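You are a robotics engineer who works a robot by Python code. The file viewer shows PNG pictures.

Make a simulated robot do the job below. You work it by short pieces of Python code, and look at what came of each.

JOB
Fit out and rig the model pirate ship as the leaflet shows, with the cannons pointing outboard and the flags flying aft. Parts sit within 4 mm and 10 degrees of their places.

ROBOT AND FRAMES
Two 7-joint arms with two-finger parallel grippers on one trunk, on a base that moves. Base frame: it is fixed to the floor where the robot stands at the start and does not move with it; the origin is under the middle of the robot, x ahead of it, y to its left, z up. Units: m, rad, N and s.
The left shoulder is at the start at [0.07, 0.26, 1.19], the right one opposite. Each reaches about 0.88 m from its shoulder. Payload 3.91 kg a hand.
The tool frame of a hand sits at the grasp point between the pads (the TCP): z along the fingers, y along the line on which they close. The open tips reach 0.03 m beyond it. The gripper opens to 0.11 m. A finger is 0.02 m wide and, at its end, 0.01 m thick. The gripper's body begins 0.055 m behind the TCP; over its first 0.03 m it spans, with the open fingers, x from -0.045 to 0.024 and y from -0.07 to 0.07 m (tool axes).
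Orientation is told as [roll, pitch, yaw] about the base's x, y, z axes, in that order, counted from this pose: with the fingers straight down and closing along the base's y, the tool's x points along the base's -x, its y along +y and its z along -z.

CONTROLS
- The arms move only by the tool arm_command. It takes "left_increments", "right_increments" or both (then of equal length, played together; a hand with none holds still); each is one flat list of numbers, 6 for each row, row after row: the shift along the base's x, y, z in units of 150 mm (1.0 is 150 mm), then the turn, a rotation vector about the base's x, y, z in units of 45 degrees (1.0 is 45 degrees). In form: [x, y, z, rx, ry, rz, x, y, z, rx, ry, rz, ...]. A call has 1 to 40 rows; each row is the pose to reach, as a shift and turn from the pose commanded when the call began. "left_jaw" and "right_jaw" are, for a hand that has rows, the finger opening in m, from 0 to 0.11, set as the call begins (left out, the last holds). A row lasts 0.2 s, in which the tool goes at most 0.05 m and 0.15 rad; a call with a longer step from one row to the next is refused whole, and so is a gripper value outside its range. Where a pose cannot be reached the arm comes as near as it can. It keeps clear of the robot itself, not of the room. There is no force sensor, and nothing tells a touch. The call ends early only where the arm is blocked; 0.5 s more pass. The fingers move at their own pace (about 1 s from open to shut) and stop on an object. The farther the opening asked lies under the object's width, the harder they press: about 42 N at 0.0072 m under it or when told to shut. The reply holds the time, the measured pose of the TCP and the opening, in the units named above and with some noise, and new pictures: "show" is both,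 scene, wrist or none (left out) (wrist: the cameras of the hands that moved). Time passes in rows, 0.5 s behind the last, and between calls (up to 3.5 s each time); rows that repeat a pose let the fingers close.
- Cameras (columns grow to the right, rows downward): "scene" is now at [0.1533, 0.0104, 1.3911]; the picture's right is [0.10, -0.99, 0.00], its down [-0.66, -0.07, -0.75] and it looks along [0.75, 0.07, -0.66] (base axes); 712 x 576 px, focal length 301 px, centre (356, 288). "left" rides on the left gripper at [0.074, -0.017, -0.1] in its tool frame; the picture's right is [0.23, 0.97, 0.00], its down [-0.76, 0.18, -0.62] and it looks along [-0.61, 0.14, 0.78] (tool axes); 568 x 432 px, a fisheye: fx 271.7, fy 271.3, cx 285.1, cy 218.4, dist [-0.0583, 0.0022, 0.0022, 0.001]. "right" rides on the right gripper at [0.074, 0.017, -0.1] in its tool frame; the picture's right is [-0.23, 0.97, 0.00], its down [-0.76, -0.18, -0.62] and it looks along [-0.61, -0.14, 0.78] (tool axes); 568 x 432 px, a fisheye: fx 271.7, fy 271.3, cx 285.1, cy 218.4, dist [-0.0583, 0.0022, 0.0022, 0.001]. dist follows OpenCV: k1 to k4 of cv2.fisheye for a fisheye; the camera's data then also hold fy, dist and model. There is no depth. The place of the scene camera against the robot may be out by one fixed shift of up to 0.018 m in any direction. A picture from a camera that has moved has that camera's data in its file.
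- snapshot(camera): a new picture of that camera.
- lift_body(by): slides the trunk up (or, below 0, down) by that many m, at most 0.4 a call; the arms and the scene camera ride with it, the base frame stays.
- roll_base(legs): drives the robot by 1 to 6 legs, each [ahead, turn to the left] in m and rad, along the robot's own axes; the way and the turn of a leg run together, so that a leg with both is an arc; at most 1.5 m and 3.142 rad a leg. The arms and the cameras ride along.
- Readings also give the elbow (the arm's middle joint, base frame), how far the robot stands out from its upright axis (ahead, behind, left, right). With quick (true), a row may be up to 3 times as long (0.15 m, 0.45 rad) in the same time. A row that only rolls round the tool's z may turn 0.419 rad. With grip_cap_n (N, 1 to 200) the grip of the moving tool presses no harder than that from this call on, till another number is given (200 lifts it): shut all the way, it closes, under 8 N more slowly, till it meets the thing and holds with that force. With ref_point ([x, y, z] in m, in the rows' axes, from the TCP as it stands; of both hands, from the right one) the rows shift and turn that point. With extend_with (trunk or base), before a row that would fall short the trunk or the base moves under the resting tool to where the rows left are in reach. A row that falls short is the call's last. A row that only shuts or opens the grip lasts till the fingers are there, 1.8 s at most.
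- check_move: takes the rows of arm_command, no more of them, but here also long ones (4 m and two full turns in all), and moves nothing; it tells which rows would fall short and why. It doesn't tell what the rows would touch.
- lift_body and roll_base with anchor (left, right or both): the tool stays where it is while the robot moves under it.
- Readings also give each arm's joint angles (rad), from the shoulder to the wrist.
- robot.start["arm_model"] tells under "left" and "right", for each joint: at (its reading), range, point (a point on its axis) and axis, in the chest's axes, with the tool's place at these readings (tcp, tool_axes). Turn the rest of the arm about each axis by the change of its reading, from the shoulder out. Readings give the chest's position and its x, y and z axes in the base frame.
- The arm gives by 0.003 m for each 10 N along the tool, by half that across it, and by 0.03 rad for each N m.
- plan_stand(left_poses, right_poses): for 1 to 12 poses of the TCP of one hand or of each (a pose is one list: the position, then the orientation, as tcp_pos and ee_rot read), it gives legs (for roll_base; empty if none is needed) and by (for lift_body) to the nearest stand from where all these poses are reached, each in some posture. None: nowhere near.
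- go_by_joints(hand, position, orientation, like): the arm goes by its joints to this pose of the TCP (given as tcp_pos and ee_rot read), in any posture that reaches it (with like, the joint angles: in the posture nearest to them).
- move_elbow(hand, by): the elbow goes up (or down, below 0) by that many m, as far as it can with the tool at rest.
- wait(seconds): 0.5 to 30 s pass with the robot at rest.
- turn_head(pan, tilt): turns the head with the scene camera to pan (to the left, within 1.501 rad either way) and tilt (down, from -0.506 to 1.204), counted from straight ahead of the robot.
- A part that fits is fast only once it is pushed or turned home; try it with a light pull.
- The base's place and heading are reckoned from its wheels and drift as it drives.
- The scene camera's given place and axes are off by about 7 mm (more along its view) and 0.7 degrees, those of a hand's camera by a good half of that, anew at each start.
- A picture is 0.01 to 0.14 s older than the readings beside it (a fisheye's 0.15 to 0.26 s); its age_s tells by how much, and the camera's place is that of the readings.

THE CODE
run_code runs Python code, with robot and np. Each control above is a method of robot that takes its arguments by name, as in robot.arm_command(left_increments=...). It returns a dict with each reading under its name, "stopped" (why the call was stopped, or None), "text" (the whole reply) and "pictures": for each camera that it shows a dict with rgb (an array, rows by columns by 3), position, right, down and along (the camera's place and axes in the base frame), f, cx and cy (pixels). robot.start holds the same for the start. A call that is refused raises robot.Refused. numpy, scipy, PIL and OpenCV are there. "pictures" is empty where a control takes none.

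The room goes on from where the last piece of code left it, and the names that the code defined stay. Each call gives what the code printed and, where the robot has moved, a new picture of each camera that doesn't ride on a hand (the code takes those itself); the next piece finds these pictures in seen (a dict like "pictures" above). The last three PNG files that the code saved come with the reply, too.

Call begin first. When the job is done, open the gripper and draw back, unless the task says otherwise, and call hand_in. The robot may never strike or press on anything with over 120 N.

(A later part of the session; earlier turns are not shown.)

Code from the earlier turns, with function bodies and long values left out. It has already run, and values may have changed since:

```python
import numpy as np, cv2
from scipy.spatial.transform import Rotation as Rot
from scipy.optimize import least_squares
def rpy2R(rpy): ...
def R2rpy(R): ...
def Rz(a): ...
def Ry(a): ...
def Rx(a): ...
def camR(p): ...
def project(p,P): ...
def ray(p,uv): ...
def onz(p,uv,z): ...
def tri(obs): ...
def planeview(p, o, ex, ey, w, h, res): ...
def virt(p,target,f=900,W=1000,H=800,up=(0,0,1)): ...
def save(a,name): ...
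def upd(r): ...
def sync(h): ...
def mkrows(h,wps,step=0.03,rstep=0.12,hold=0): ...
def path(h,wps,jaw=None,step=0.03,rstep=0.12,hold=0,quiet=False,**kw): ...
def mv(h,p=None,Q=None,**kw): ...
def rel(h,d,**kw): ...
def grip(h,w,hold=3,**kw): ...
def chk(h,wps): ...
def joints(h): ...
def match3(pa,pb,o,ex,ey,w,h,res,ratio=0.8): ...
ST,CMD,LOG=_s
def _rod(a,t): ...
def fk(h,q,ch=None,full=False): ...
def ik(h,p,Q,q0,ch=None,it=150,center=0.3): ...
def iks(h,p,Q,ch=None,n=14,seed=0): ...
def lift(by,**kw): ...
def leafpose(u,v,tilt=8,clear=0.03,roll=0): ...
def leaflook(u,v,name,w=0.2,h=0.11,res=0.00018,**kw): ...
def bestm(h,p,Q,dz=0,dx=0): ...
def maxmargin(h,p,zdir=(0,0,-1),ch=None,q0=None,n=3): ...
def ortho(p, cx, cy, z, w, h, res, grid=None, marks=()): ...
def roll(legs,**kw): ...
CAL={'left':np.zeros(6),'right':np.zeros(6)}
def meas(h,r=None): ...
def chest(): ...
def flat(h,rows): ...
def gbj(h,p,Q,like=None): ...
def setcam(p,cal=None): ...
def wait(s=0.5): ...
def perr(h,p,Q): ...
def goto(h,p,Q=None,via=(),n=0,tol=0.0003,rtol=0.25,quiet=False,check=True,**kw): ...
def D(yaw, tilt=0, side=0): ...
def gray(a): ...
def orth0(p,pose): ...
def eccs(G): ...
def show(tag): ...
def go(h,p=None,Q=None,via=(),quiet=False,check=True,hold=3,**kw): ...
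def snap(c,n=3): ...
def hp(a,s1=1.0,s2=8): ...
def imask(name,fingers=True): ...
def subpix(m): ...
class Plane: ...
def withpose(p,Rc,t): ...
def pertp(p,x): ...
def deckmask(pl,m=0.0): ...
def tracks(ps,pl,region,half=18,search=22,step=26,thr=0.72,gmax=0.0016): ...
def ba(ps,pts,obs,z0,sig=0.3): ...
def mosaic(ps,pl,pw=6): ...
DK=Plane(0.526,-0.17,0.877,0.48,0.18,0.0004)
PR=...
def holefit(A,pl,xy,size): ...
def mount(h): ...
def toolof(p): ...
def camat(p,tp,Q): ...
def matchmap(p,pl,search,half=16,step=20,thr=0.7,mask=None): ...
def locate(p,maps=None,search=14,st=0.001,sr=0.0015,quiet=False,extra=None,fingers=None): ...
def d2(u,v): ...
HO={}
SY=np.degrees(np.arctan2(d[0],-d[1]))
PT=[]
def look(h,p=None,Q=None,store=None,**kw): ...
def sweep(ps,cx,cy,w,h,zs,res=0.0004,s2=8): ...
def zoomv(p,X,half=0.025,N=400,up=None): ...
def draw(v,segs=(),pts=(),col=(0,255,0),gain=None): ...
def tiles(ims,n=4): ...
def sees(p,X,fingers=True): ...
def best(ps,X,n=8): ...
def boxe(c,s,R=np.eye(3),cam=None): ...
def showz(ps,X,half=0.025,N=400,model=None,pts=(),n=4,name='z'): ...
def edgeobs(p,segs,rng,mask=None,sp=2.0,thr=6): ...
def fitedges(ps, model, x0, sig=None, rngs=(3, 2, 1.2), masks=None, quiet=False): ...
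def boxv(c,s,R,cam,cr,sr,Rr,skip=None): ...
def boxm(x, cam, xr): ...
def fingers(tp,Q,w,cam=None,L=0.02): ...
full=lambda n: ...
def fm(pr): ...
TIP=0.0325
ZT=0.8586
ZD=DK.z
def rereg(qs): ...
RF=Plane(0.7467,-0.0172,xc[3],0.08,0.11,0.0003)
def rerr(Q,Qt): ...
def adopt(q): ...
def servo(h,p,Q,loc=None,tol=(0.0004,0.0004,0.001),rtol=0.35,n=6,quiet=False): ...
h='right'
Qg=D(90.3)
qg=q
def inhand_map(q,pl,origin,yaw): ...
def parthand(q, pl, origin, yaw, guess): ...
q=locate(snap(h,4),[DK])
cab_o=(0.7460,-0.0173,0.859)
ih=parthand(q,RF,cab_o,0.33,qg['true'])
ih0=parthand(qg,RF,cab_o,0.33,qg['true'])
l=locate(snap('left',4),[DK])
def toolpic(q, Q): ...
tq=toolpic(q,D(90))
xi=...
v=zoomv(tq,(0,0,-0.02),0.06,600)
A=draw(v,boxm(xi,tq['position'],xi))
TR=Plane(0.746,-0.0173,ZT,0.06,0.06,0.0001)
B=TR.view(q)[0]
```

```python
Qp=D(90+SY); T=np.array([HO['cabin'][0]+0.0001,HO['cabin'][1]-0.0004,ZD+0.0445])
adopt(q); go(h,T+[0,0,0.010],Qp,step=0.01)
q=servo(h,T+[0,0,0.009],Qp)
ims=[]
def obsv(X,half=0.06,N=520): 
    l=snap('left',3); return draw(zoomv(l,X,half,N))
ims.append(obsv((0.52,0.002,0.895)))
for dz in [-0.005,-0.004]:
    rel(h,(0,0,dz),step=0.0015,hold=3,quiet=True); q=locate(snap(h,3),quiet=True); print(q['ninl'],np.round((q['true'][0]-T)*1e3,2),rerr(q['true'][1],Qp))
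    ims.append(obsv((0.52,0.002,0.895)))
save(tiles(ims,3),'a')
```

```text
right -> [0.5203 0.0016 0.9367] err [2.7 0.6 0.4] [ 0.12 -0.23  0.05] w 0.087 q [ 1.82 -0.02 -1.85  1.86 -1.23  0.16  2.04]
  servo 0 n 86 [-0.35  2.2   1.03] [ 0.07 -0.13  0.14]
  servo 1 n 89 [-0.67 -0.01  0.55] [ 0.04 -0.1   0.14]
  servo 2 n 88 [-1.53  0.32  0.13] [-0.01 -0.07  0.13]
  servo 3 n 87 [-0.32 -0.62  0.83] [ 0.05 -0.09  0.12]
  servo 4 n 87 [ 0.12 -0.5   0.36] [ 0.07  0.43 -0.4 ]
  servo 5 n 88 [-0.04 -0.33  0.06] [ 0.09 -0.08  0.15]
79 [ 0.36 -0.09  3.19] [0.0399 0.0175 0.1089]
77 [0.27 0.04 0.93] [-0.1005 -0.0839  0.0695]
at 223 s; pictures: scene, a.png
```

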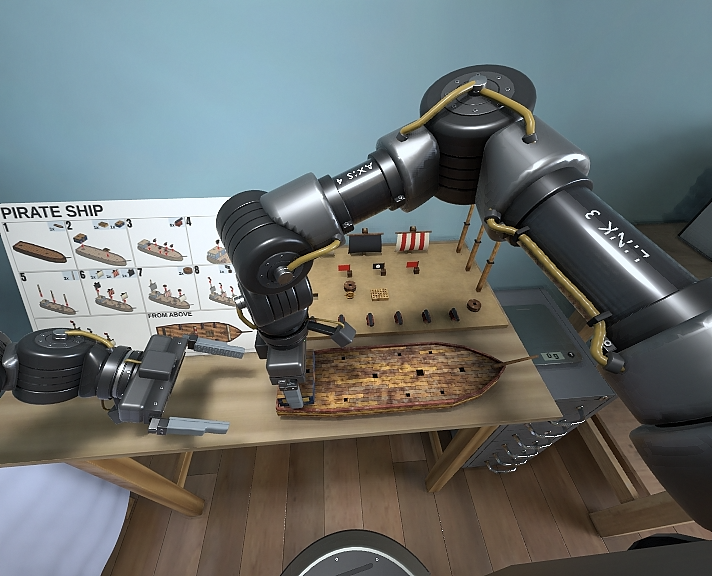

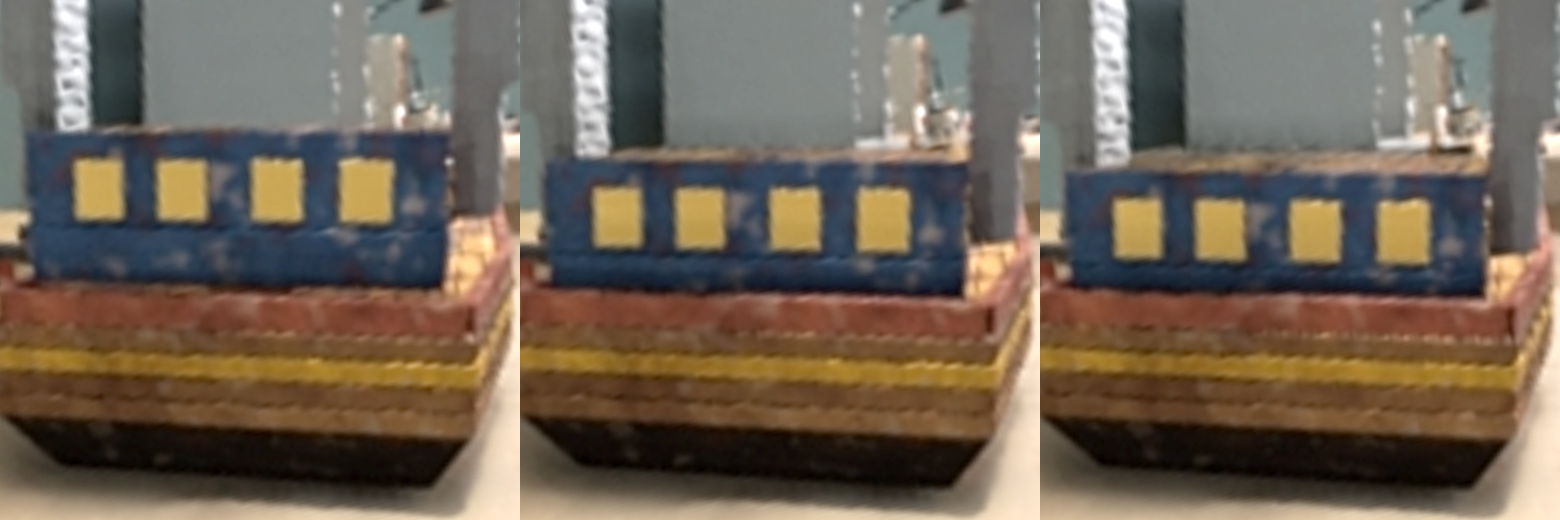

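```python
def st(T,Qp,tag=''):
    q=locate(snap(h,3),quiet=True,st=0.002); print(tag,'n',q['ninl'],'true',np.round((q['true'][0]-T)*1e3,2),np.round(rerr(q['true'][1],Qp),2),'cmd',np.round((CMD[h][0]-T)*1e3,1),'read',np.round((meas(h)[0]-T)*1e3,1),'w',q['w']); return q
for dz in [-0.0015]*3:
    rel(h,(0,0,dz),step=0.0015,hold=3,quiet=True); q=st(T,Qp)
tq=toolpic(q,D(90))
xi2=fitedges([tq],boxm,xi,[.003,.003,.002,.002,1e-5,1e-5,3],rngs=(2,1.2),masks=[imask('right',False)])
save(q,'right')
```

```text
n 78 true [0.17 0.04 0.93] [-0.06 -0.11  0.03] cmd [ 2.  -1.6 -2.8] read [2.8 0.3 2.8] w 0.087
 n 78 true [0.16 0.04 0.91] [-0.03 -0.11  0.05] cmd [ 2.  -1.6 -4.3] read [2.8 0.3 2.8] w 0.087
 n 78 true [0.15 0.   0.89] [ 0.02 -0.12  0.05] cmd [ 2.  -1.6 -5.8] read [2.8 0.3 2.8] w 0.087
  fit n 341 rms 0.69 [-0.      0.0003 -0.0462 -0.014   0.088   0.056  -0.1816] sd [ 0.03  0.04  0.18  0.06  0.01  0.01 39.07]
at 225 s; pictures: scene, right.png
```

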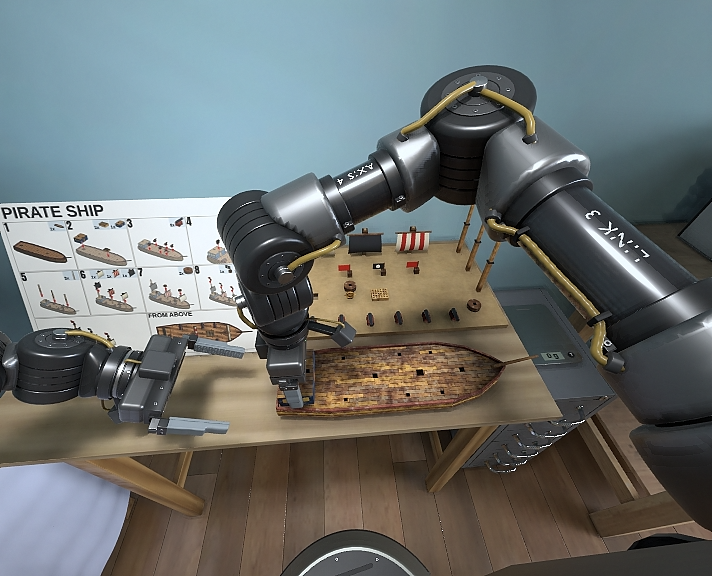

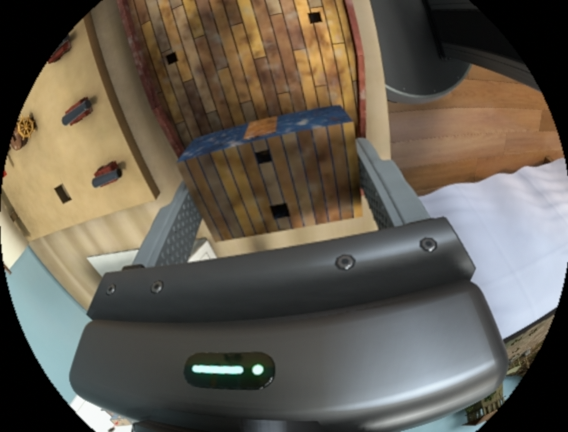

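```python
ims=[obsv((0.52,0.002,0.875))]
rel(h,(0,0,0.0052),step=0.002,hold=3,quiet=True); st(T,Qp)
for i in range(2):
    rel(h,(0,0,0.0013),step=0.002,hold=3,quiet=True); st(T,Qp); ims.append(obsv((0.52,0.002,0.875)))
save(tiles(ims,3),'a')
```

```text
n 78 true [0.09 0.01 0.98] [-0.15 -0.08  0.05] cmd [ 2.  -1.6 -0.6] read [2.6 0.2 2.9] w 0.087
 n 80 true [0.2  0.17 2.87] [-0.3  -0.1   0.08] cmd [ 2.  -1.6  0.7] read [ 3.6 -0.6  2.8] w 0.087
 n 79 true [0.53 0.02 3.65] [-0.14  0.18  0.06] cmd [ 2.  -1.6  2. ] read [2.7 1.9 4.5] w 0.087
at 228 s; pictures: scene, a.png
```

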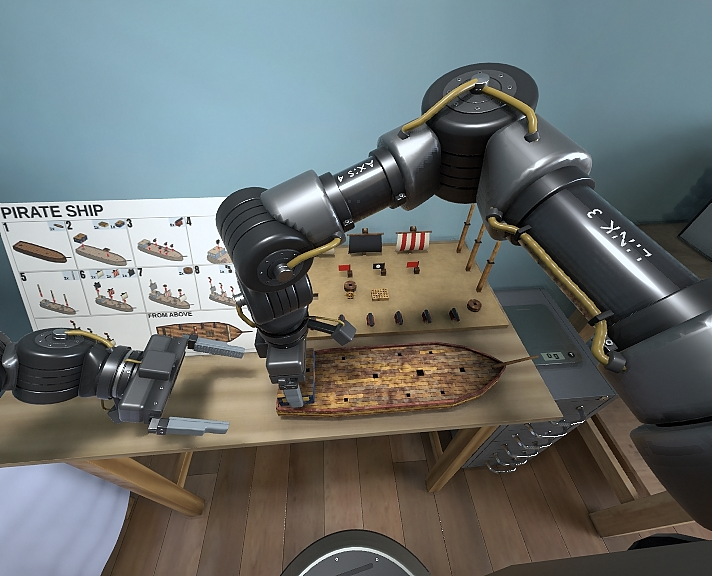

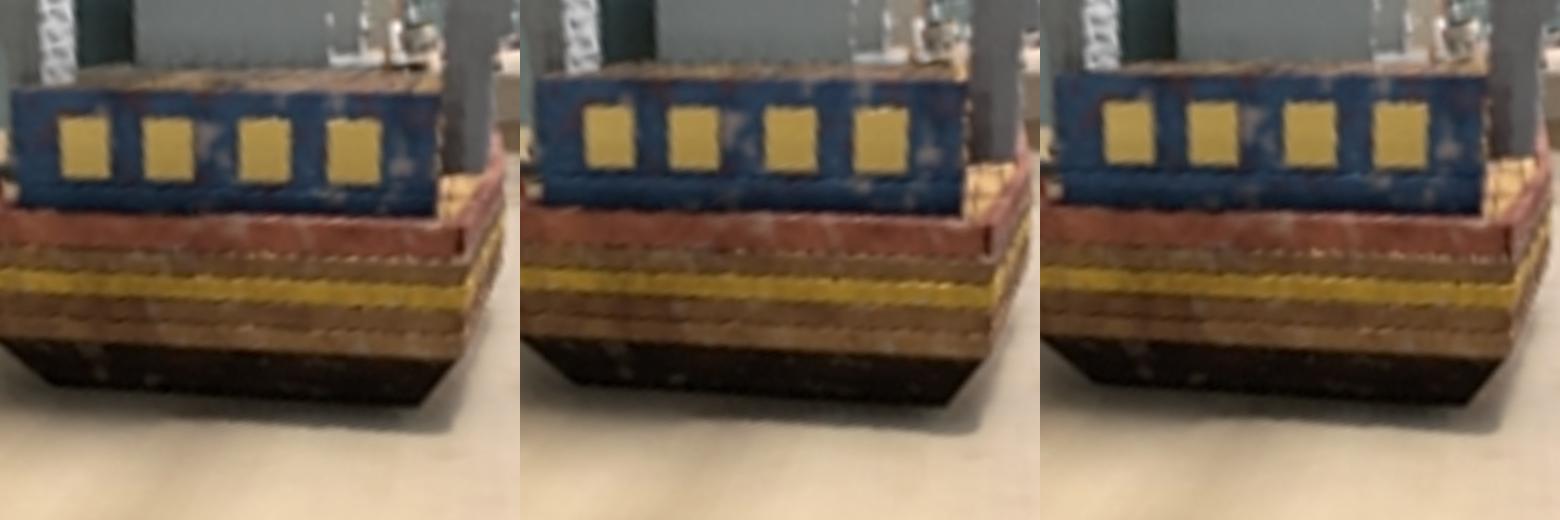

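```python
rel(h,(0,0,-0.006),step=0.0015,hold=3,quiet=True); st(T,Qp)
rel(h,(0,0,0.0025),step=0.0015,hold=1,quiet=True)
grip(h,0.104,hold=4)
rel(h,(0,0,0.05),step=0.015,hold=3)
q=locate(snap(h,4)); PC=[q]
xcs=fitedges([q],boxm,[0.5202,0.002,ZD,ZD+0.0305,0.088,0.056,SY],[.003,.003,.002,.002,1e-5,1e-5,3],rngs=(2,1.2))
save(np.hstack([draw(zoomv(q,(0.52,0.002,0.9),0.06,520),boxm(xcs,q['position'],xcs)),obsv((0.52,0.002,0.885))]),'a')
```

```text
n 77 true [ 0.18 -0.17  0.9 ] [ 0.05 -0.16  0.03] cmd [ 2.  -1.6 -4. ] read [3.3 0.6 1.9] w 0.087
right at [0.5237 0.0011 0.9278] err mm [1.3 1.2 2.6] rot deg [ 0.12 -0.3   0.19] w 0.1039 t 231.9
right at [0.5232 0.0022 0.9787] err mm [0.9 2.3 3.5] rot deg [ 0.12 -0.3   0.19] w 0.1039 t 233.4
  loc n 92 / 101 med 0.08 tool [0.5198 0.0012 0.9777] -cmd [-2.5  1.3  2.5] [ 0.2  -0.13  0.17] -read [-1.6 -1.1 -0.3]
  fit n 258 rms 0.69 [0.5202 0.0013 0.883  0.9143 0.088  0.056  0.4068] sd [ 0.03  0.05  0.3   0.09  0.01  0.01 45.57]
at 233 s; pictures: scene, a.png
```

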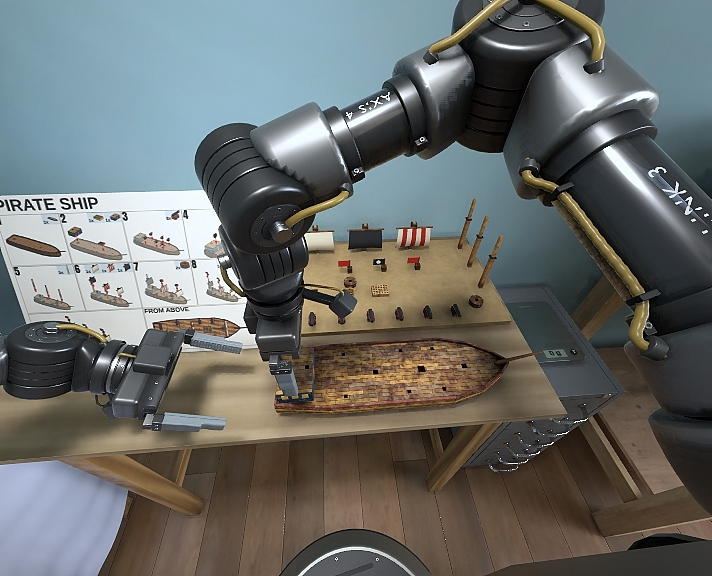

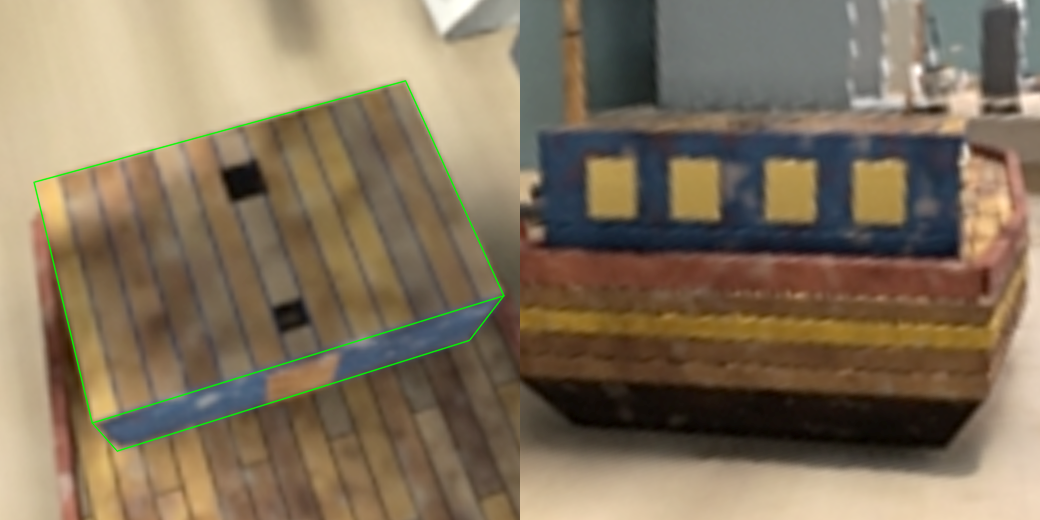

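```python
print(ST['last']['text']); print(meas('left')[0],CMD['left'][0])
for l_ in LOG[-8:]: print(l_[2]['chest position'],l_[2]['left_tcp_pos'],l_[2]['right_joint angles'])
```

```text
time_s: 233.4
left_tcp_pos: [0.437, 0.2468, 0.9559]
left_ee_rot: [-0.003, -1.129, -1.281]
left_gripper_width: 0.1102
left_joint angles: [1.632, 0.888, -2.077, 2.096, -0.176, 0.422, 1.115]
left_elbow: [0.1748, 0.5847, 1.1793]
right_tcp_pos: [0.5014, 0.1471, 0.9787]
right_ee_rot: [-0.005, 0.001, 1.86]
right_gripper_width: 0.1039
right_joint angles: [1.972, -0.002, -1.848, 1.892, -1.183, 0.291, 2.065]
right_elbow: [0.5961, -0.0609, 1.3206]
right joints allow a turn about the tool's z of: [0.873, -5.236]
trunk travel left (down, up): [-0.689, 0.251]
robot x, y, heading: [0.1156, -0.0452, 0.455]
stands out: [0.5, 0.284, 0.614, 0.323]
chest position: [0.1162, -0.0415, 1.1782]
chest axes: [[0.8974, 0.4413, -0.0003], [-0.4413, 0.8974, -0.0001], [0.0002, 0.0002, 1.0]]
head pan, tilt: [-0.248, 0.799]
[0.4893 0.1159 0.9559] [0.49  0.115 0.955]
[0.1159, -0.0425, 1.1916] [0.4373, 0.2451, 0.9554] [1.801, -0.014, -1.864, 1.854, -1.223, 0.136, 2.026]
[0.1157, -0.0399, 1.192] [0.4367, 0.2471, 0.9561] [1.801, -0.014, -1.864, 1.857, -1.227, 0.138, 2.03]
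[0.1159, -0.0401, 1.1921] [0.4369, 0.2468, 0.9559] [1.805, -0.017, -1.861, 1.854, -1.23, 0.145, 2.028]
[0.1156, -0.04, 1.1921] [0.4366, 0.247, 0.9559] [1.805, -0.012, -1.859, 1.854, -1.229, 0.148, 2.026]
[0.1163, -0.0405, 1.1779] [0.4363, 0.247, 0.9559] [1.836, -0.01, -1.861, 1.868, -1.215, 0.166, 2.039]
[0.1166, -0.0406, 1.1778] [0.4366, 0.2468, 0.9559] [1.836, -0.012, -1.861, 1.868, -1.216, 0.166, 2.04]
[0.1168, -0.0407, 1.1779] [0.4368, 0.2468, 0.9559] [1.834, -0.01, -1.862, 1.869, -1.216, 0.164, 2.04]
[0.1162, -0.0415, 1.1782] [0.437, 0.2468, 0.9559] [1.972, -0.002, -1.848, 1.892, -1.183, 0.291, 2.065]
at 233 s; pictures: none, as the robot has not moved
```

```python
go('left',(0.48,0.2,1.1),D(-90,35),quiet=True)
# the cabin now covers the stern of the deck map
a=np.round(DK.px(np.array([0,-0.028,0]))).astype(int); DK.mask[:,:a[0]]=0
HT=Plane(0.7366,-0.1722,0.8673,0.06,0.06,0.0003); HT.img=mosaic([PT[12],PT[14],PT[1],PT[7]],HT); HT.G=hp(HT.img)
HT.mask=np.zeros((HT.ny,HT.nx),np.uint8); a=np.round(HT.px(np.array([[0.7526,-0.1522,0],[0.7206,-0.1922,0]]))).astype(int); HT.mask[a[0,1]:a[1,1],a[0,0]:a[1,0]]=255
adopt(q); Qg=D(90.3); G=np.array([0.7366,-0.1722,ZT+0.002+TIP])
go(h,G+[0,0,0.03],Qg,via=[((0.6,-0.1,0.99),None)],jaw=0.052)
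q=servo(h,G+[0,0,0.028],Qg,tol=(0.001,0.001,0.002))
rel(h,(0,0,-0.022),step=0.008,hold=3,quiet=True)
q=locate(snap(h),[DK]); q=locate(q,[DK,HT],search=8)
save(q,'right')
```

```text
right -> [ 0.7366 -0.1722  0.9231] err [3.1 1.4 1.8] [-0.    0.17  0.19] w 0.0521 q [ 1.86  0.29 -2.17  1.36 -1.12  0.38  1.23]
  servo 0 n 77 [1.39 2.49 2.2 ] [-0.03  0.15  0.22]
  servo 1 n 67 [ 0.05  0.34 -0.66] [-0.1  -0.37 -0.24]
  servo 2 n 76 [-0.83 -0.42 -0.87] [-0.09  0.15 -0.25]
  loc n 32 / 37 med 0.11 tool [ 0.7353 -0.1738  0.8977] -cmd [ 0.1  1.1 -1.7] [-0.14  0.07 -0.25] -read [-0.6  0.3 -0.1]
  loc n 47 / 52 med 0.10 tool [ 0.7354 -0.1739  0.8975] -cmd [ 0.2  1.1 -1.9] [-0.18  0.13 -0.26] -read [-0.4  0.3 -0.1]
at 242 s; pictures: scene, right.png
```

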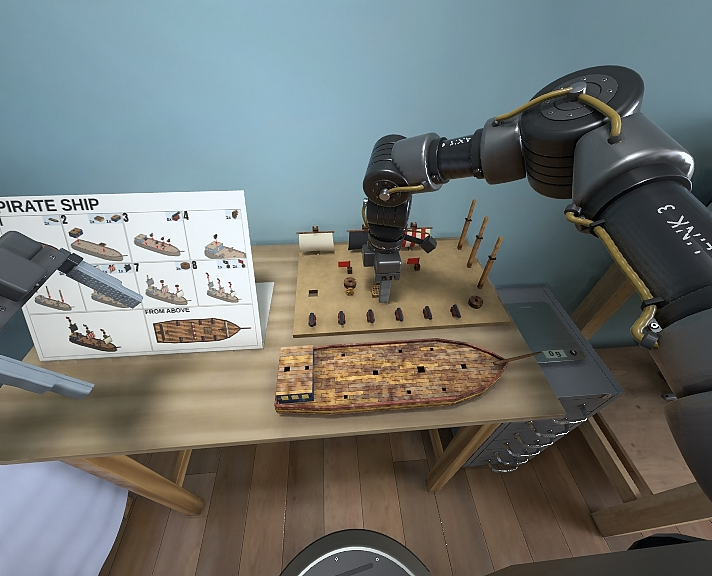

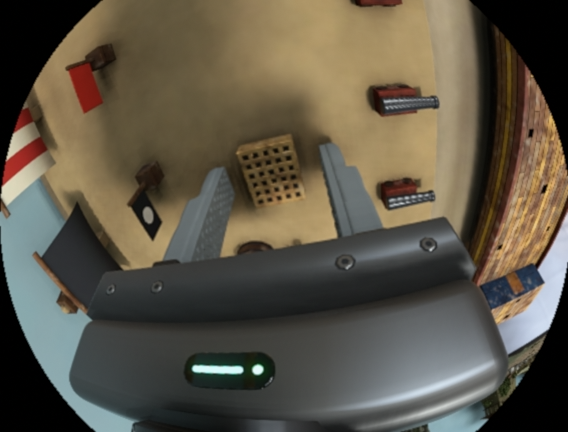

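```python
h11=r'''
def inhand_pl(q,pl,origin,yaw0,Qn,x0,sz=0.0005,half=12,step=8):
    # part origin (x,y,z) and yaw in a frame with the tool at 0 and axes Qn; the part stays upright
    origin=np.array(origin,float); tq=camat(q,np.zeros(3),Qn); x=np.array(x0,float); x0=x.copy()
    def cam(x):
        R=Rz(yaw0-x[3]); return withpose(tq,R@camR(tq),origin+R@(tq['position']-x[:3]))
    for s in (8,4):
        m=matchmap(cam(x),pl,s,half=half,step=step,thr=0.6,mask=imask(q['name'],False))
        x=least_squares(lambda x:np.r_[((project(cam(x),m[:,:3])-m[:,3:])/0.2).ravel(),(x[2]-x0[2])/sz],x,loss='cauchy',x_scale=[1e-3]*3+[1]).x
    print('  inhand n',len(m),np.round(x[:3]*1e3,2),'yaw %.2f'%x[3]); return x
def insert(h,T,Qp,hover,over=0.003,loc=None,steps=(0.5,1.0),tol=(0.0005,0.0005,0.0012),lim=0.0015):
    # T: tool place with the part seated. Aligns at the hover height, goes down, and reports how far above T it stops
    loc=loc or (lambda:locate(snap(h,3),quiet=True,st=0.002))
    q=servo(h,T+[0,0,hover],Qp,loc=loc,tol=tol,n=7); z0=q['true'][0][2]-T[2]; zc=z0; c0=CMD[h][0].copy()
    for s in list(steps)+[None]:
        zc=-over if s is None else z0*(1-s)
        mv(h,c0+[0,0,zc-z0],step=0.0015,hold=3,quiet=True); q=loc(); e=q['true'][0]-T
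        print('  down cmd %.1f'%(zc*1e3),'n',q.get('ninl'),'true',np.round(e*1e3,2),np.round(rerr(q['true'][1],Qp),2))
        if e[2]-max(zc,0)>lim+0.001 and s is not None: print('  blocked'); return q,False
    return q,e[2]<lim
'''
open('h11.py','w').write(h11); exec(h11)
q=servo(h,G,Qg,loc=lambda:locate(snap(h),[DK,HT],search=8,quiet=True),tol=(0.0006,0.001,0.0008))
grip(h,0.0,hold=8,grip_cap_n=20)
qg=locate(snap(h,4),[DK,HT],search=8)
rel(h,(0,0,0.010),step=0.002,hold=0,quiet=True); rel(h,(0,0,0.04),step=0.01,hold=3)
q=snap(h,4); hat_o=np.array([0.7366,-0.1722,ZT]); x0=np.r_[hat_o-qg['true'][0],0]; print(x0)
xi=inhand_pl(q,HT,hat_o,0.27,D(90),x0)
save(np.hstack([qg['rgb'],q['rgb']]),'all')
```

```text
servo 0 n 47 [-1.23 -1.65  4.4 ] [-0.08  0.24 -0.31]
  servo 1 n 40 [0.5  0.54 0.65] [-0.12 -0.28  0.18]
right at [ 0.7397 -0.174   0.8953] err mm [ 3.3 -0.7  0.3] rot deg [-0.23 -0.16 -0.01] w 0.0289 t 245.8
  loc n 39 / 43 med 0.13 tool [ 0.7367 -0.172   0.8932] -cmd [ 0.3  1.2 -1.7] [-0.28 -0.04 -0.23] -read [-1.3  0.3 -1.3]
right at [ 0.7395 -0.1759  0.9464] err mm [ 3.1 -2.7  1.4] rot deg [-0.23 -0.16 -0.01] w 0.0289 t 248.7
[-0.0001 -0.0002 -0.0346  0.    ]
  inhand n 140 [ -0.24  -0.15 -34.55] yaw 0.05
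at 249 s; pictures: scene, all.png
```

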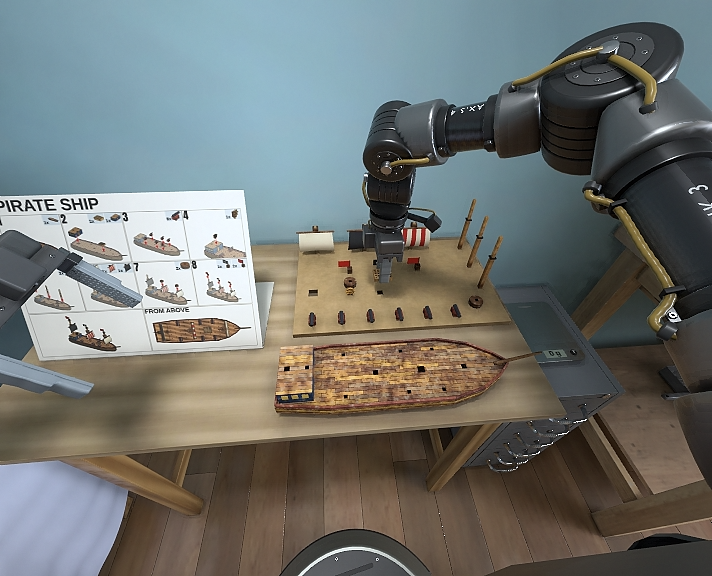

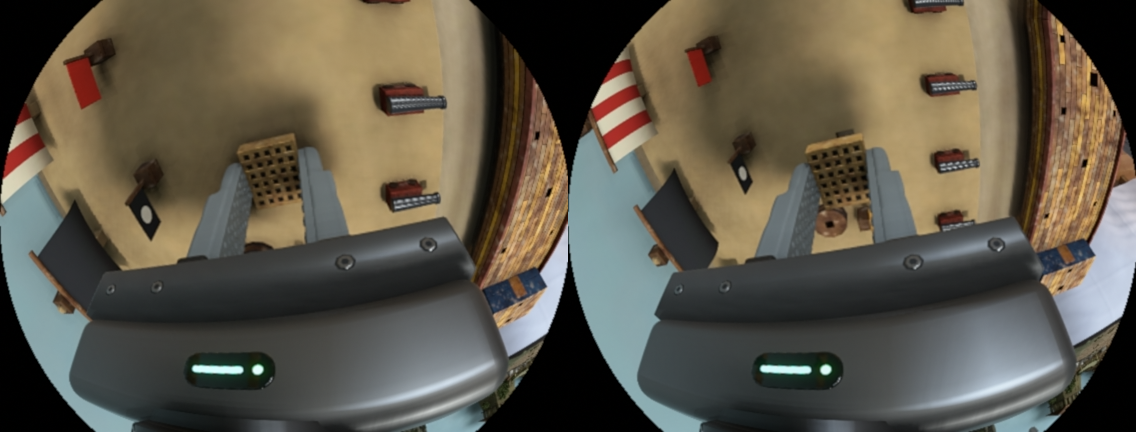

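```python
Qp=D(90+SY-xi[3]); T=HO['hatch']-xi[:3]
go(h,T+[0,0,0.016],Qp,via=[((0.7,-0.18,0.96),None),(T+[0,0,0.04],None)])
q,ok=insert(h,T,Qp,0.009); print(ok)
xi2=inhand_pl(q,HT,hat_o,0.27,D(90),xi)
save(q,'right')
```

```text
right -> [ 0.5214 -0.2154  0.9328] err [ 1.9  0.9 -0.9] [-0.05 -0.34  0.33] w 0.0289 q [ 1.96  0.53 -2.06  2.36 -1.14  0.04  1.92]
  servo 0 n 122 [0.01 1.25 5.68] [-0.14 -0.24  0.33]
  servo 1 n 117 [0.69 0.12 1.  ] [-0.13  0.23 -0.16]
  servo 2 n 118 [-0.38  0.25 -0.18] [-0.13  0.27 -0.16]
  down cmd 4.4 n 111 true [ 0.51 -0.49  4.04] [-0.09  0.33 -0.15]
  down cmd 0.0 n 104 true [ 0.49 -0.49  0.89] [-0.09  0.29 -0.17]
  down cmd -3.0 n 105 true [ 0.25 -0.62  0.78] [ 0.07 -0.08 -0.11]
True
  inhand n 140 [ -0.26  -0.1  -34.74] yaw 0.26
at 257 s; pictures: scene, right.png
```

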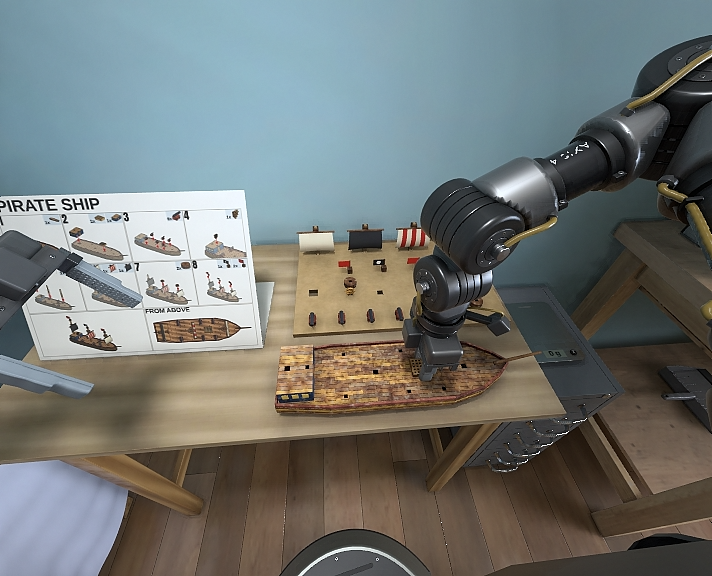

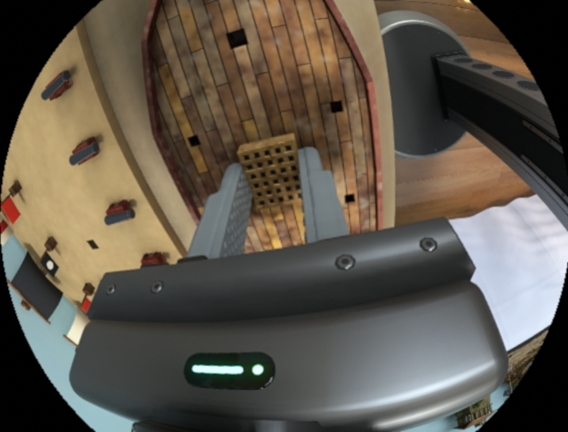

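```python
rel(h,(0,0,0.003),step=0.0015,hold=0,quiet=True); grip(h,0.045,hold=4,quiet=True); rel(h,(0,0,0.05),step=0.015,hold=3,quiet=True)
def unmap(c,su,sv):
    a=np.round(DK.px(np.array([[c[0]+su/2,c[1]+sv/2,0],[c[0]-su/2,c[1]-sv/2,0]]))).astype(int); DK.mask[a[0,1]:a[1,1],a[0,0]:a[1,0]]=0
unmap(HO['hatch'],0.03,0.038)
q=locate(snap(h,4)); PC.append(q); adopt(q)
h12=r'''
def segdist(p1,p2,q1,q2):
    d1=p2-p1; d2=q2-q1; r=p1-q1; a=d1@d1; e=d2@d2; b=d1@d2; c=d1@r; f=d2@r
    s=np.clip((b*f-c*e)/max(a*e-b*b,1e-18),0,1); t=np.clip((b*s+f)/e,0,1); s=np.clip((b*t-c)/a,0,1)
    return np.linalg.norm(p1+d1*s-q1-d2*t),t
def rayhitbox(P,cam,c,s,R):
    o=R.T@(P-np.array(c)); d=R.T@(cam-P); s=np.array(s)/2
    with np.errstate(divide='ignore',invalid='ignore'):
        t1=(-s-o)/d; t2=(s-o)/d
    return max(np.nanmax(np.minimum(t1,t2)),0)<min(np.nanmin(np.maximum(t1,t2)),1)
def split(segs,n): return [(a+(b-a)*i/n,a+(b-a)*(i+1)/n) for a,b in segs for i in range(n)]
def cone(a,b,r1,r2,cam):
    n=np.cross(b-a,cam-(a+b)/2); n/=np.linalg.norm(n); return [(a+s*n*r1,b+s*n*r2) for s in(-1,1)]
def cannon(pose,g,cam,pr,gr,occ=()):
    # pose: x,y,z of the carriage's underside, yaw (0: muzzle toward -x); g: L,W,H,zb1,zb2,r1,r2
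    def parts(pose,g):
        R=Rz(pose[3]); o=np.array(pose[:3]); return (o+[0,0,g[2]/2],g[:3],R),o+R@np.array([0.009,0,g[3]]),o+R@np.array([-0.017,0,g[4]])
    B,a,b=parts(pose,g); Br,ar,br=parts(pr,gr); key=(tuple(cam),tuple(pr),tuple(gr),len(occ))
    S=split(boxv(*B,cam,*Br),3)+split(cone(a,b,g[5],g[6],cam),4)
    if key not in _VC:
        Sr=split(boxv(*Br,cam,*Br),3); nb=len(Sr); Sr+=split(cone(ar,br,gr[5],gr[6],cam),4); keep=[]; u=(br-ar)/np.linalg.norm(br-ar)
        for i,(p,q) in enumerate(Sr):
            ok=True
            for m in (p*.8+q*.2,p*.2+q*.8):
                if i<nb:
                    d,t=segdist(m,cam,ar-u*0.002,br+u*0.004); ok&=d>gr[5]*(1-t)+gr[6]*t+0.0009
                ok&=not any(rayhitbox(m,cam,*o) for o in occ)
            if ok: keep.append(i)
        _VC[key]=keep
    return [S[i] for i in _VC[key]]
_VC={}
def fingerboxes(tp,Q,w,m=0.001):
    return [(tp+Q@np.array([0,sg*(w/2+0.006),TIP-0.04]),(0.02+2*m,0.012+2*m,0.08+2*m),Q) for sg in(-1,1)]
'''
open('h12.py','w').write(h12); exec(h12)
good=[p for p in PT+PR if p.get('ninl',100)>30]
X=np.array([0.6616,-0.1414,0.865]); ps=best(good,X,12)
cm=lambda x,c,xr:cannon(x[:4],x[4:],c,xr[:4],xr[4:])
xk=fitedges(ps,cm,[0.6616,-0.1414,ZT,0.27,0.0213,0.0138,0.0098,0.014,0.015,0.0045,0.003],[.002,.002,.001,2]+[.002]*7,rngs=(2,1.5,1.2))
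showz(ps[:8],X,0.025,model=lambda c:cm(xk,c,xk),name='a')
CG=xk[4:]; CN=[]
for v0 in [-0.0165,-0.079,-0.1414,-0.203,-0.266,-0.328]:
    X=np.array([0.6616-(v0+0.1414)*0.0047,v0,0.865]); ps=best(good,X,10)
    CN.append(fitedges(ps,lambda x,c,xr:cannon(x,CG,c,xr,CG),[X[0],v0,xk[2],0.27],[.003,.003,.0003,2],rngs=(3,2,1.2)))
```

```text
loc n 172 / 198 med 0.08 tool [ 0.5216 -0.2169  0.9662] -cmd [ 0.7 -0.2 -1.4] [-0.2   0.    0.14] -read [-0.2 -0.6  0.1]
  fit n 607 rms 0.98 [ 0.6614 -0.1415  0.8589  0.5847  0.0212  0.0147  0.0079  0.0117  0.0141  0.0048  0.003 ] sd [  0.06   0.02   0.12 126.55   0.13   0.06   0.19   0.16   0.17   0.04   0.04]
  fit n 491 rms 1.03 [ 0.6608 -0.0177  0.8591  1.0775] sd [  0.06   0.02   0.05 143.26]
  fit n 554 rms 1.12 [ 0.6613 -0.0795  0.859   1.3259] sd [  0.08   0.02   0.06 140.61]
  fit n 514 rms 0.98 [ 0.6614 -0.1415  0.8589  0.5665] sd [  0.06   0.02   0.05 121.24]
  fit n 501 rms 1.10 [ 0.6618 -0.2032  0.8588  0.9862] sd [  0.07   0.02   0.05 131.33]
  fit n 390 rms 0.97 [ 0.6623 -0.2653  0.8589  0.352 ] sd [  0.08   0.03   0.07 173.58]
  fit n 281 rms 1.02 [ 0.663  -0.3275  0.8585 -0.1388] sd [  0.11   0.04   0.07 195.04]
at 261 s; pictures: scene, a.png
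```

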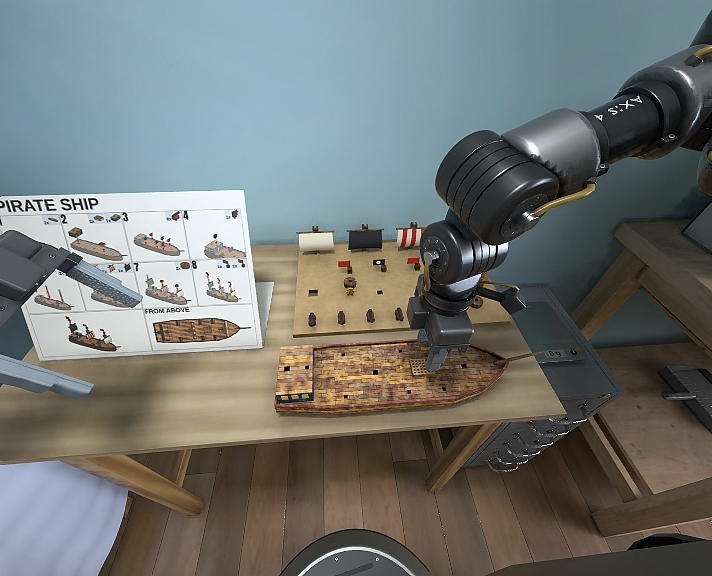

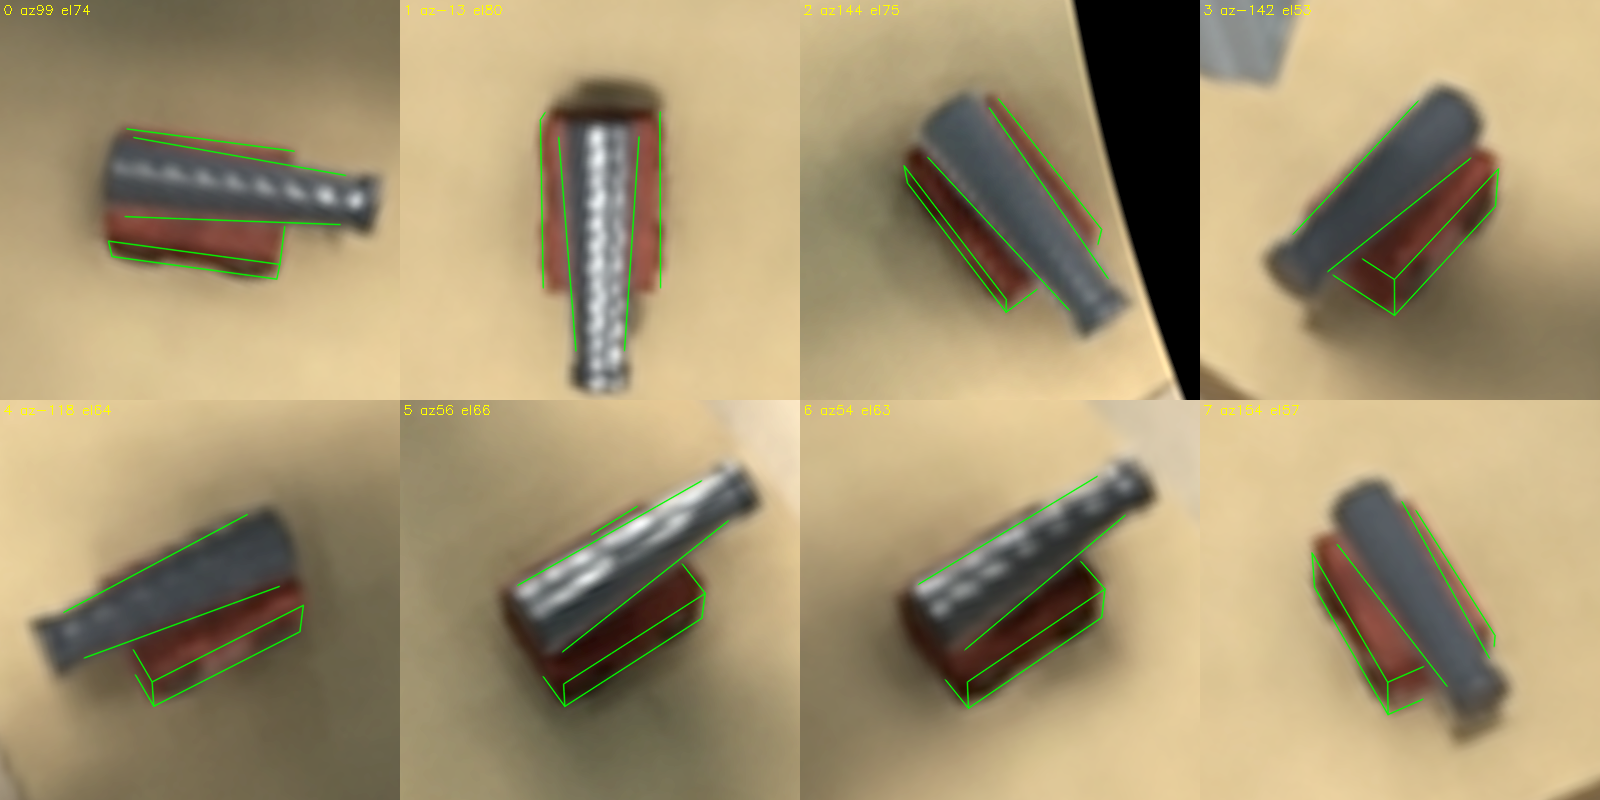

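```python
h12=h12.replace("segdist(m,cam,ar-u*0.002,br+u*0.004); ok&=d>gr[5]*(1-t)+gr[6]*t+0.0009","segdist(m,cam,ar+u*0.003,br+u*0.002); ok&=d>gr[5]*(1-t)+gr[6]*t+0.0004"); exec(h12)
X=np.array([0.6616,-0.1414,0.865]); ps=best(good,X,12)
xk=fitedges(ps,cm,[0.6615,-0.1414,ZT,0.27,0.0215,0.0139,0.0098,0.0125,0.0141,0.0046,0.003],[.002,.002,.0002,.2,.0005,.0001,.0001,.002,.002,.001,.001],rngs=(1.5,1.2))
CG=xk[4:]; CN=[]
for v0 in [-0.0177,-0.0795,-0.1414,-0.2032,-0.2653,-0.3275]:
    X=np.array([0.6616-(v0+0.1414)*0.0047,v0,0.865]); ps=best(good,X,10)
    CN.append(fitedges(ps,lambda x,c,xr:cannon(x,CG,c,xr,CG),[X[0],v0,ZT,0.27],[.003,.003,.0001,1],rngs=(2,1.2)))
h13=r'''
def sq(c,s,yaw=0.27):
    R=Rz(yaw); P=[np.array(c)+R@np.array([a*s/2,b*s/2,0]) for a,b in[(1,1),(1,-1),(-1,-1),(-1,1)]]; return [(P[i],P[(i+1)%4]) for i in range(4)]
def locate_e(p,segfn,st=0.0012,sr=0.0015,rngs=(3,2,1.2),quiet=False,maps=()):
    p0=setcam(dict(p)); x=np.zeros(6); mask=imask(p['name'],False); q=p0
    for rg in rngs:
        tp,Q=toolof(q); occ=fingerboxes(tp,Q,p['w'],0.002); cam=q['position']
        S=[s for s in segfn(cam) if not any(rayhitbox(m,cam,*o) for o in occ for m in s)]
        o=edgeobs(q,S,rg,mask); S=np.array(S)[o[:,0].astype(int)]; P=S[:,0]+(S[:,1]-S[:,0])*o[:,1:2]
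        m=np.vstack([np.zeros((0,5))]+[matchmap(q,pl,10,mask=mask) for pl in maps])
        def f(x):
            c=pertp(p0,x); e=((project(c,P)-o[:,2:4])*o[:,4:6]).sum(1)/(0.25*rg); e2=((project(c,m[:,:3])-m[:,3:])/(0.15*rg)).ravel()
            return np.r_[0.6*np.sign(e)*np.sqrt(np.log1p(e*e))*o[:,6],np.sign(e2)*np.sqrt(np.log1p(e2*e2)),x[:3]/sr,x[3:]/st]
        x=least_squares(f,x,x_scale=1e-3).x; q=pertp(p0,x)
    q['ninl']=len(o)+len(m); q['true']=toolof(q); q['segs']=[tuple(s) for s in S]
    if not quiet: tp,Q=q['true']; print('  loce n',len(o),len(m),'tool',tp,'-cmd',np.round((tp-p['cmd'][0])*1e3,1),'-read',np.round(x[3:]*1e3,1),np.round(np.degrees(x[:3]),2))
    return q
'''
open('h13.py','w').write(h13); exec(h13)
# the tray's front edge
fe=lambda x,c,xr:split([(np.array([x[0]-np.radians(x[1])*v,v,x[2]]),np.array([x[0]-np.radians(x[1])*v2,v2,x[2]])) for v,v2 in [(0.01,-0.4)]],30)
xe=fitedges([PT[i] for i in (0,1,2,6,7,8,12,14)],fe,[0.632,0.27,ZT],[.003,1,1e-5],rngs=(4,2,1.2))
ontray=list(range(6)); THOLES=[]
def traysegs(cam):
    S=fe(xe,cam,xe)
    for i in ontray: S+=cannon(CN[i],CG,cam,CN[i],CG)
    for c,s in THOLES: S+=sq(c,s)
    return S
Qg=D(180.3); i=0; G=np.array([CN[i][0],CN[i][1],ZT+0.0015+TIP])
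go(h,G+[0,0,0.03],Qg,via=[((0.6,-0.12,0.975),D(150))],jaw=0.032)
q=locate_e(snap(h,3),traysegs)
save(draw(zoomv(q,(0.66,-0.08,0.86),0.11,1000),q['segs']),'a')
```

```text
fit n 699 rms 1.01 [ 0.6616 -0.1414  0.8584  0.4517  0.0211  0.014   0.0097  0.0122  0.0148  0.0049  0.0029] sd [  0.04   0.02   0.08 107.3    0.08   0.04   0.08   0.13   0.14   0.04   0.04]
  fit n 573 rms 1.00 [ 0.661  -0.0178  0.8585  0.7504] sd [  0.04   0.02   0.04 135.7 ]
  fit n 615 rms 1.11 [ 0.6613 -0.0795  0.8584  0.9745] sd [  0.04   0.02   0.05 128.82]
  fit n 605 rms 1.01 [ 0.6616 -0.1414  0.8585  0.5079] sd [  0.04   0.02   0.04 118.1 ]
  fit n 544 rms 1.07 [ 0.662  -0.2032  0.8584  0.6386] sd [  0.04   0.02   0.05 135.23]
  fit n 450 rms 0.92 [ 0.6624 -0.2652  0.8586  0.3602] sd [  0.06   0.02   0.05 163.25]
  fit n 317 rms 1.06 [ 0.663  -0.3271  0.8585 -0.2624] sd [  0.07   0.04   0.07 204.09]
  fit n 629 rms 0.53 [0.6312 0.272  0.8586] sd [0.03 9.26 0.01]
right -> [ 0.661  -0.0178  0.9226] err [ 1.7  0.8 -1. ] [-0.23  0.17 -0.07] w 0.032 q [ 1.9  -0.02 -2.18  1.42 -1.01  0.42  0.05]
  loce n 355 0 tool [ 0.6596 -0.0183  0.9205] -cmd [-1.4 -0.5 -2.1] -read [-0.9 -0.2 -0.8] [ 0.1   0.01 -0.02]
at 264 s; pictures: scene, a.png
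```

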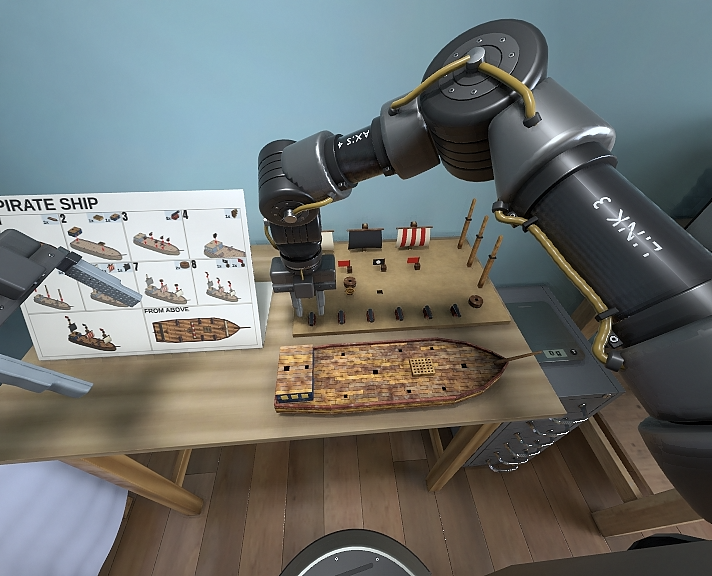

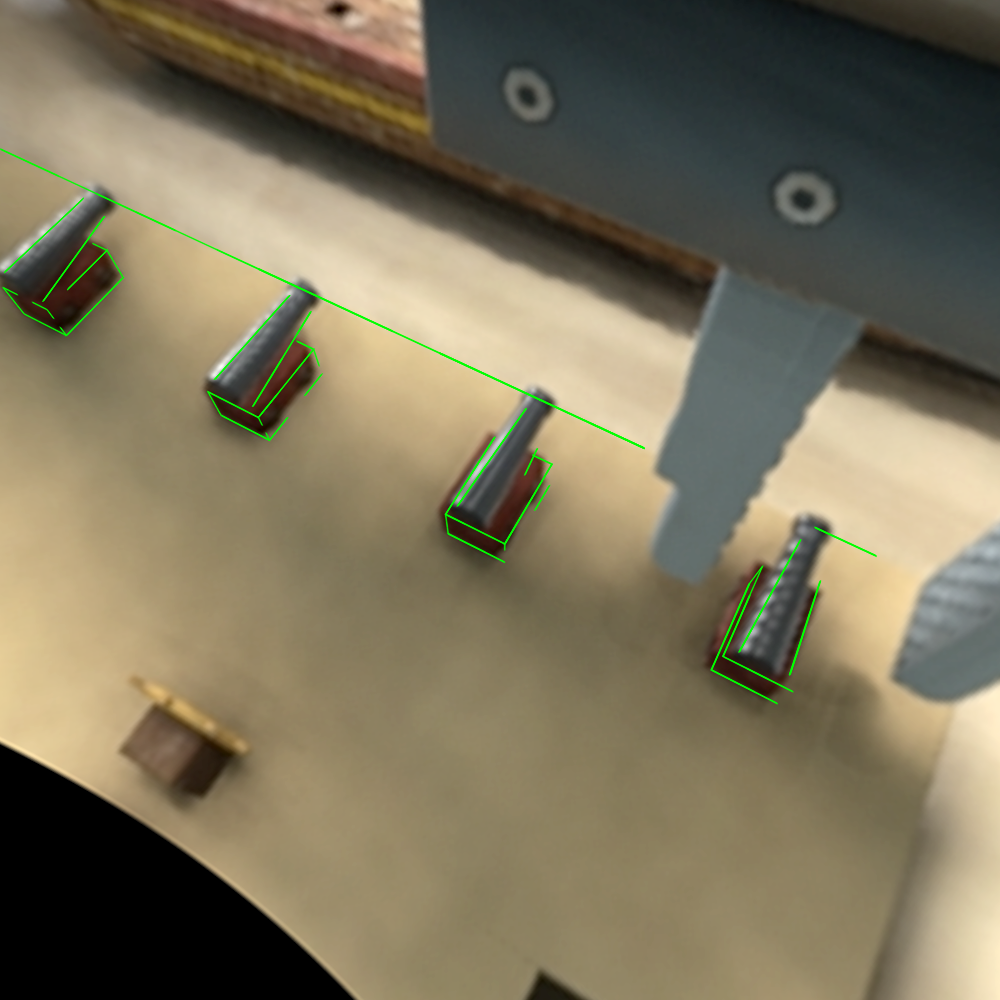

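```python
ims=[]
for i in range(4):
    X=CN[i][:3]+[0,0,0.007]; ims.append(draw(zoomv(q,X,0.022,400),cannon(CN[i],CG,q['position'],CN[i],CG)))
for i in range(4):
    X=CN[i][:3]+[0,0,0.007]; ims.append(draw(zoomv(q,X,0.022,400)))
    fitedges([q],lambda x,c,xr:cannon(x,CG,c,xr,CG),CN[i],[.003,.003,.0001,1],rngs=(3,2,1.2),masks=[imask('right',False)])
save(tiles(ims),'a')
```

```text
fit n 63 rms 1.03 [ 0.661  -0.0178  0.8585 -0.2748] sd [  0.08   0.04   0.1  268.87]
  fit n 69 rms 0.93 [ 0.6612 -0.0793  0.8584  1.021 ] sd [  0.08   0.05   0.1  287.81]
  fit n 70 rms 0.96 [ 0.6614 -0.143   0.8585 -0.6084] sd [  0.09   0.08   0.1  401.58]
  fit n 57 rms 1.01 [ 0.6618 -0.2046  0.8584 -0.5094] sd [  0.11   0.14   0.1  587.36]
at 264 s; pictures: a.png
```

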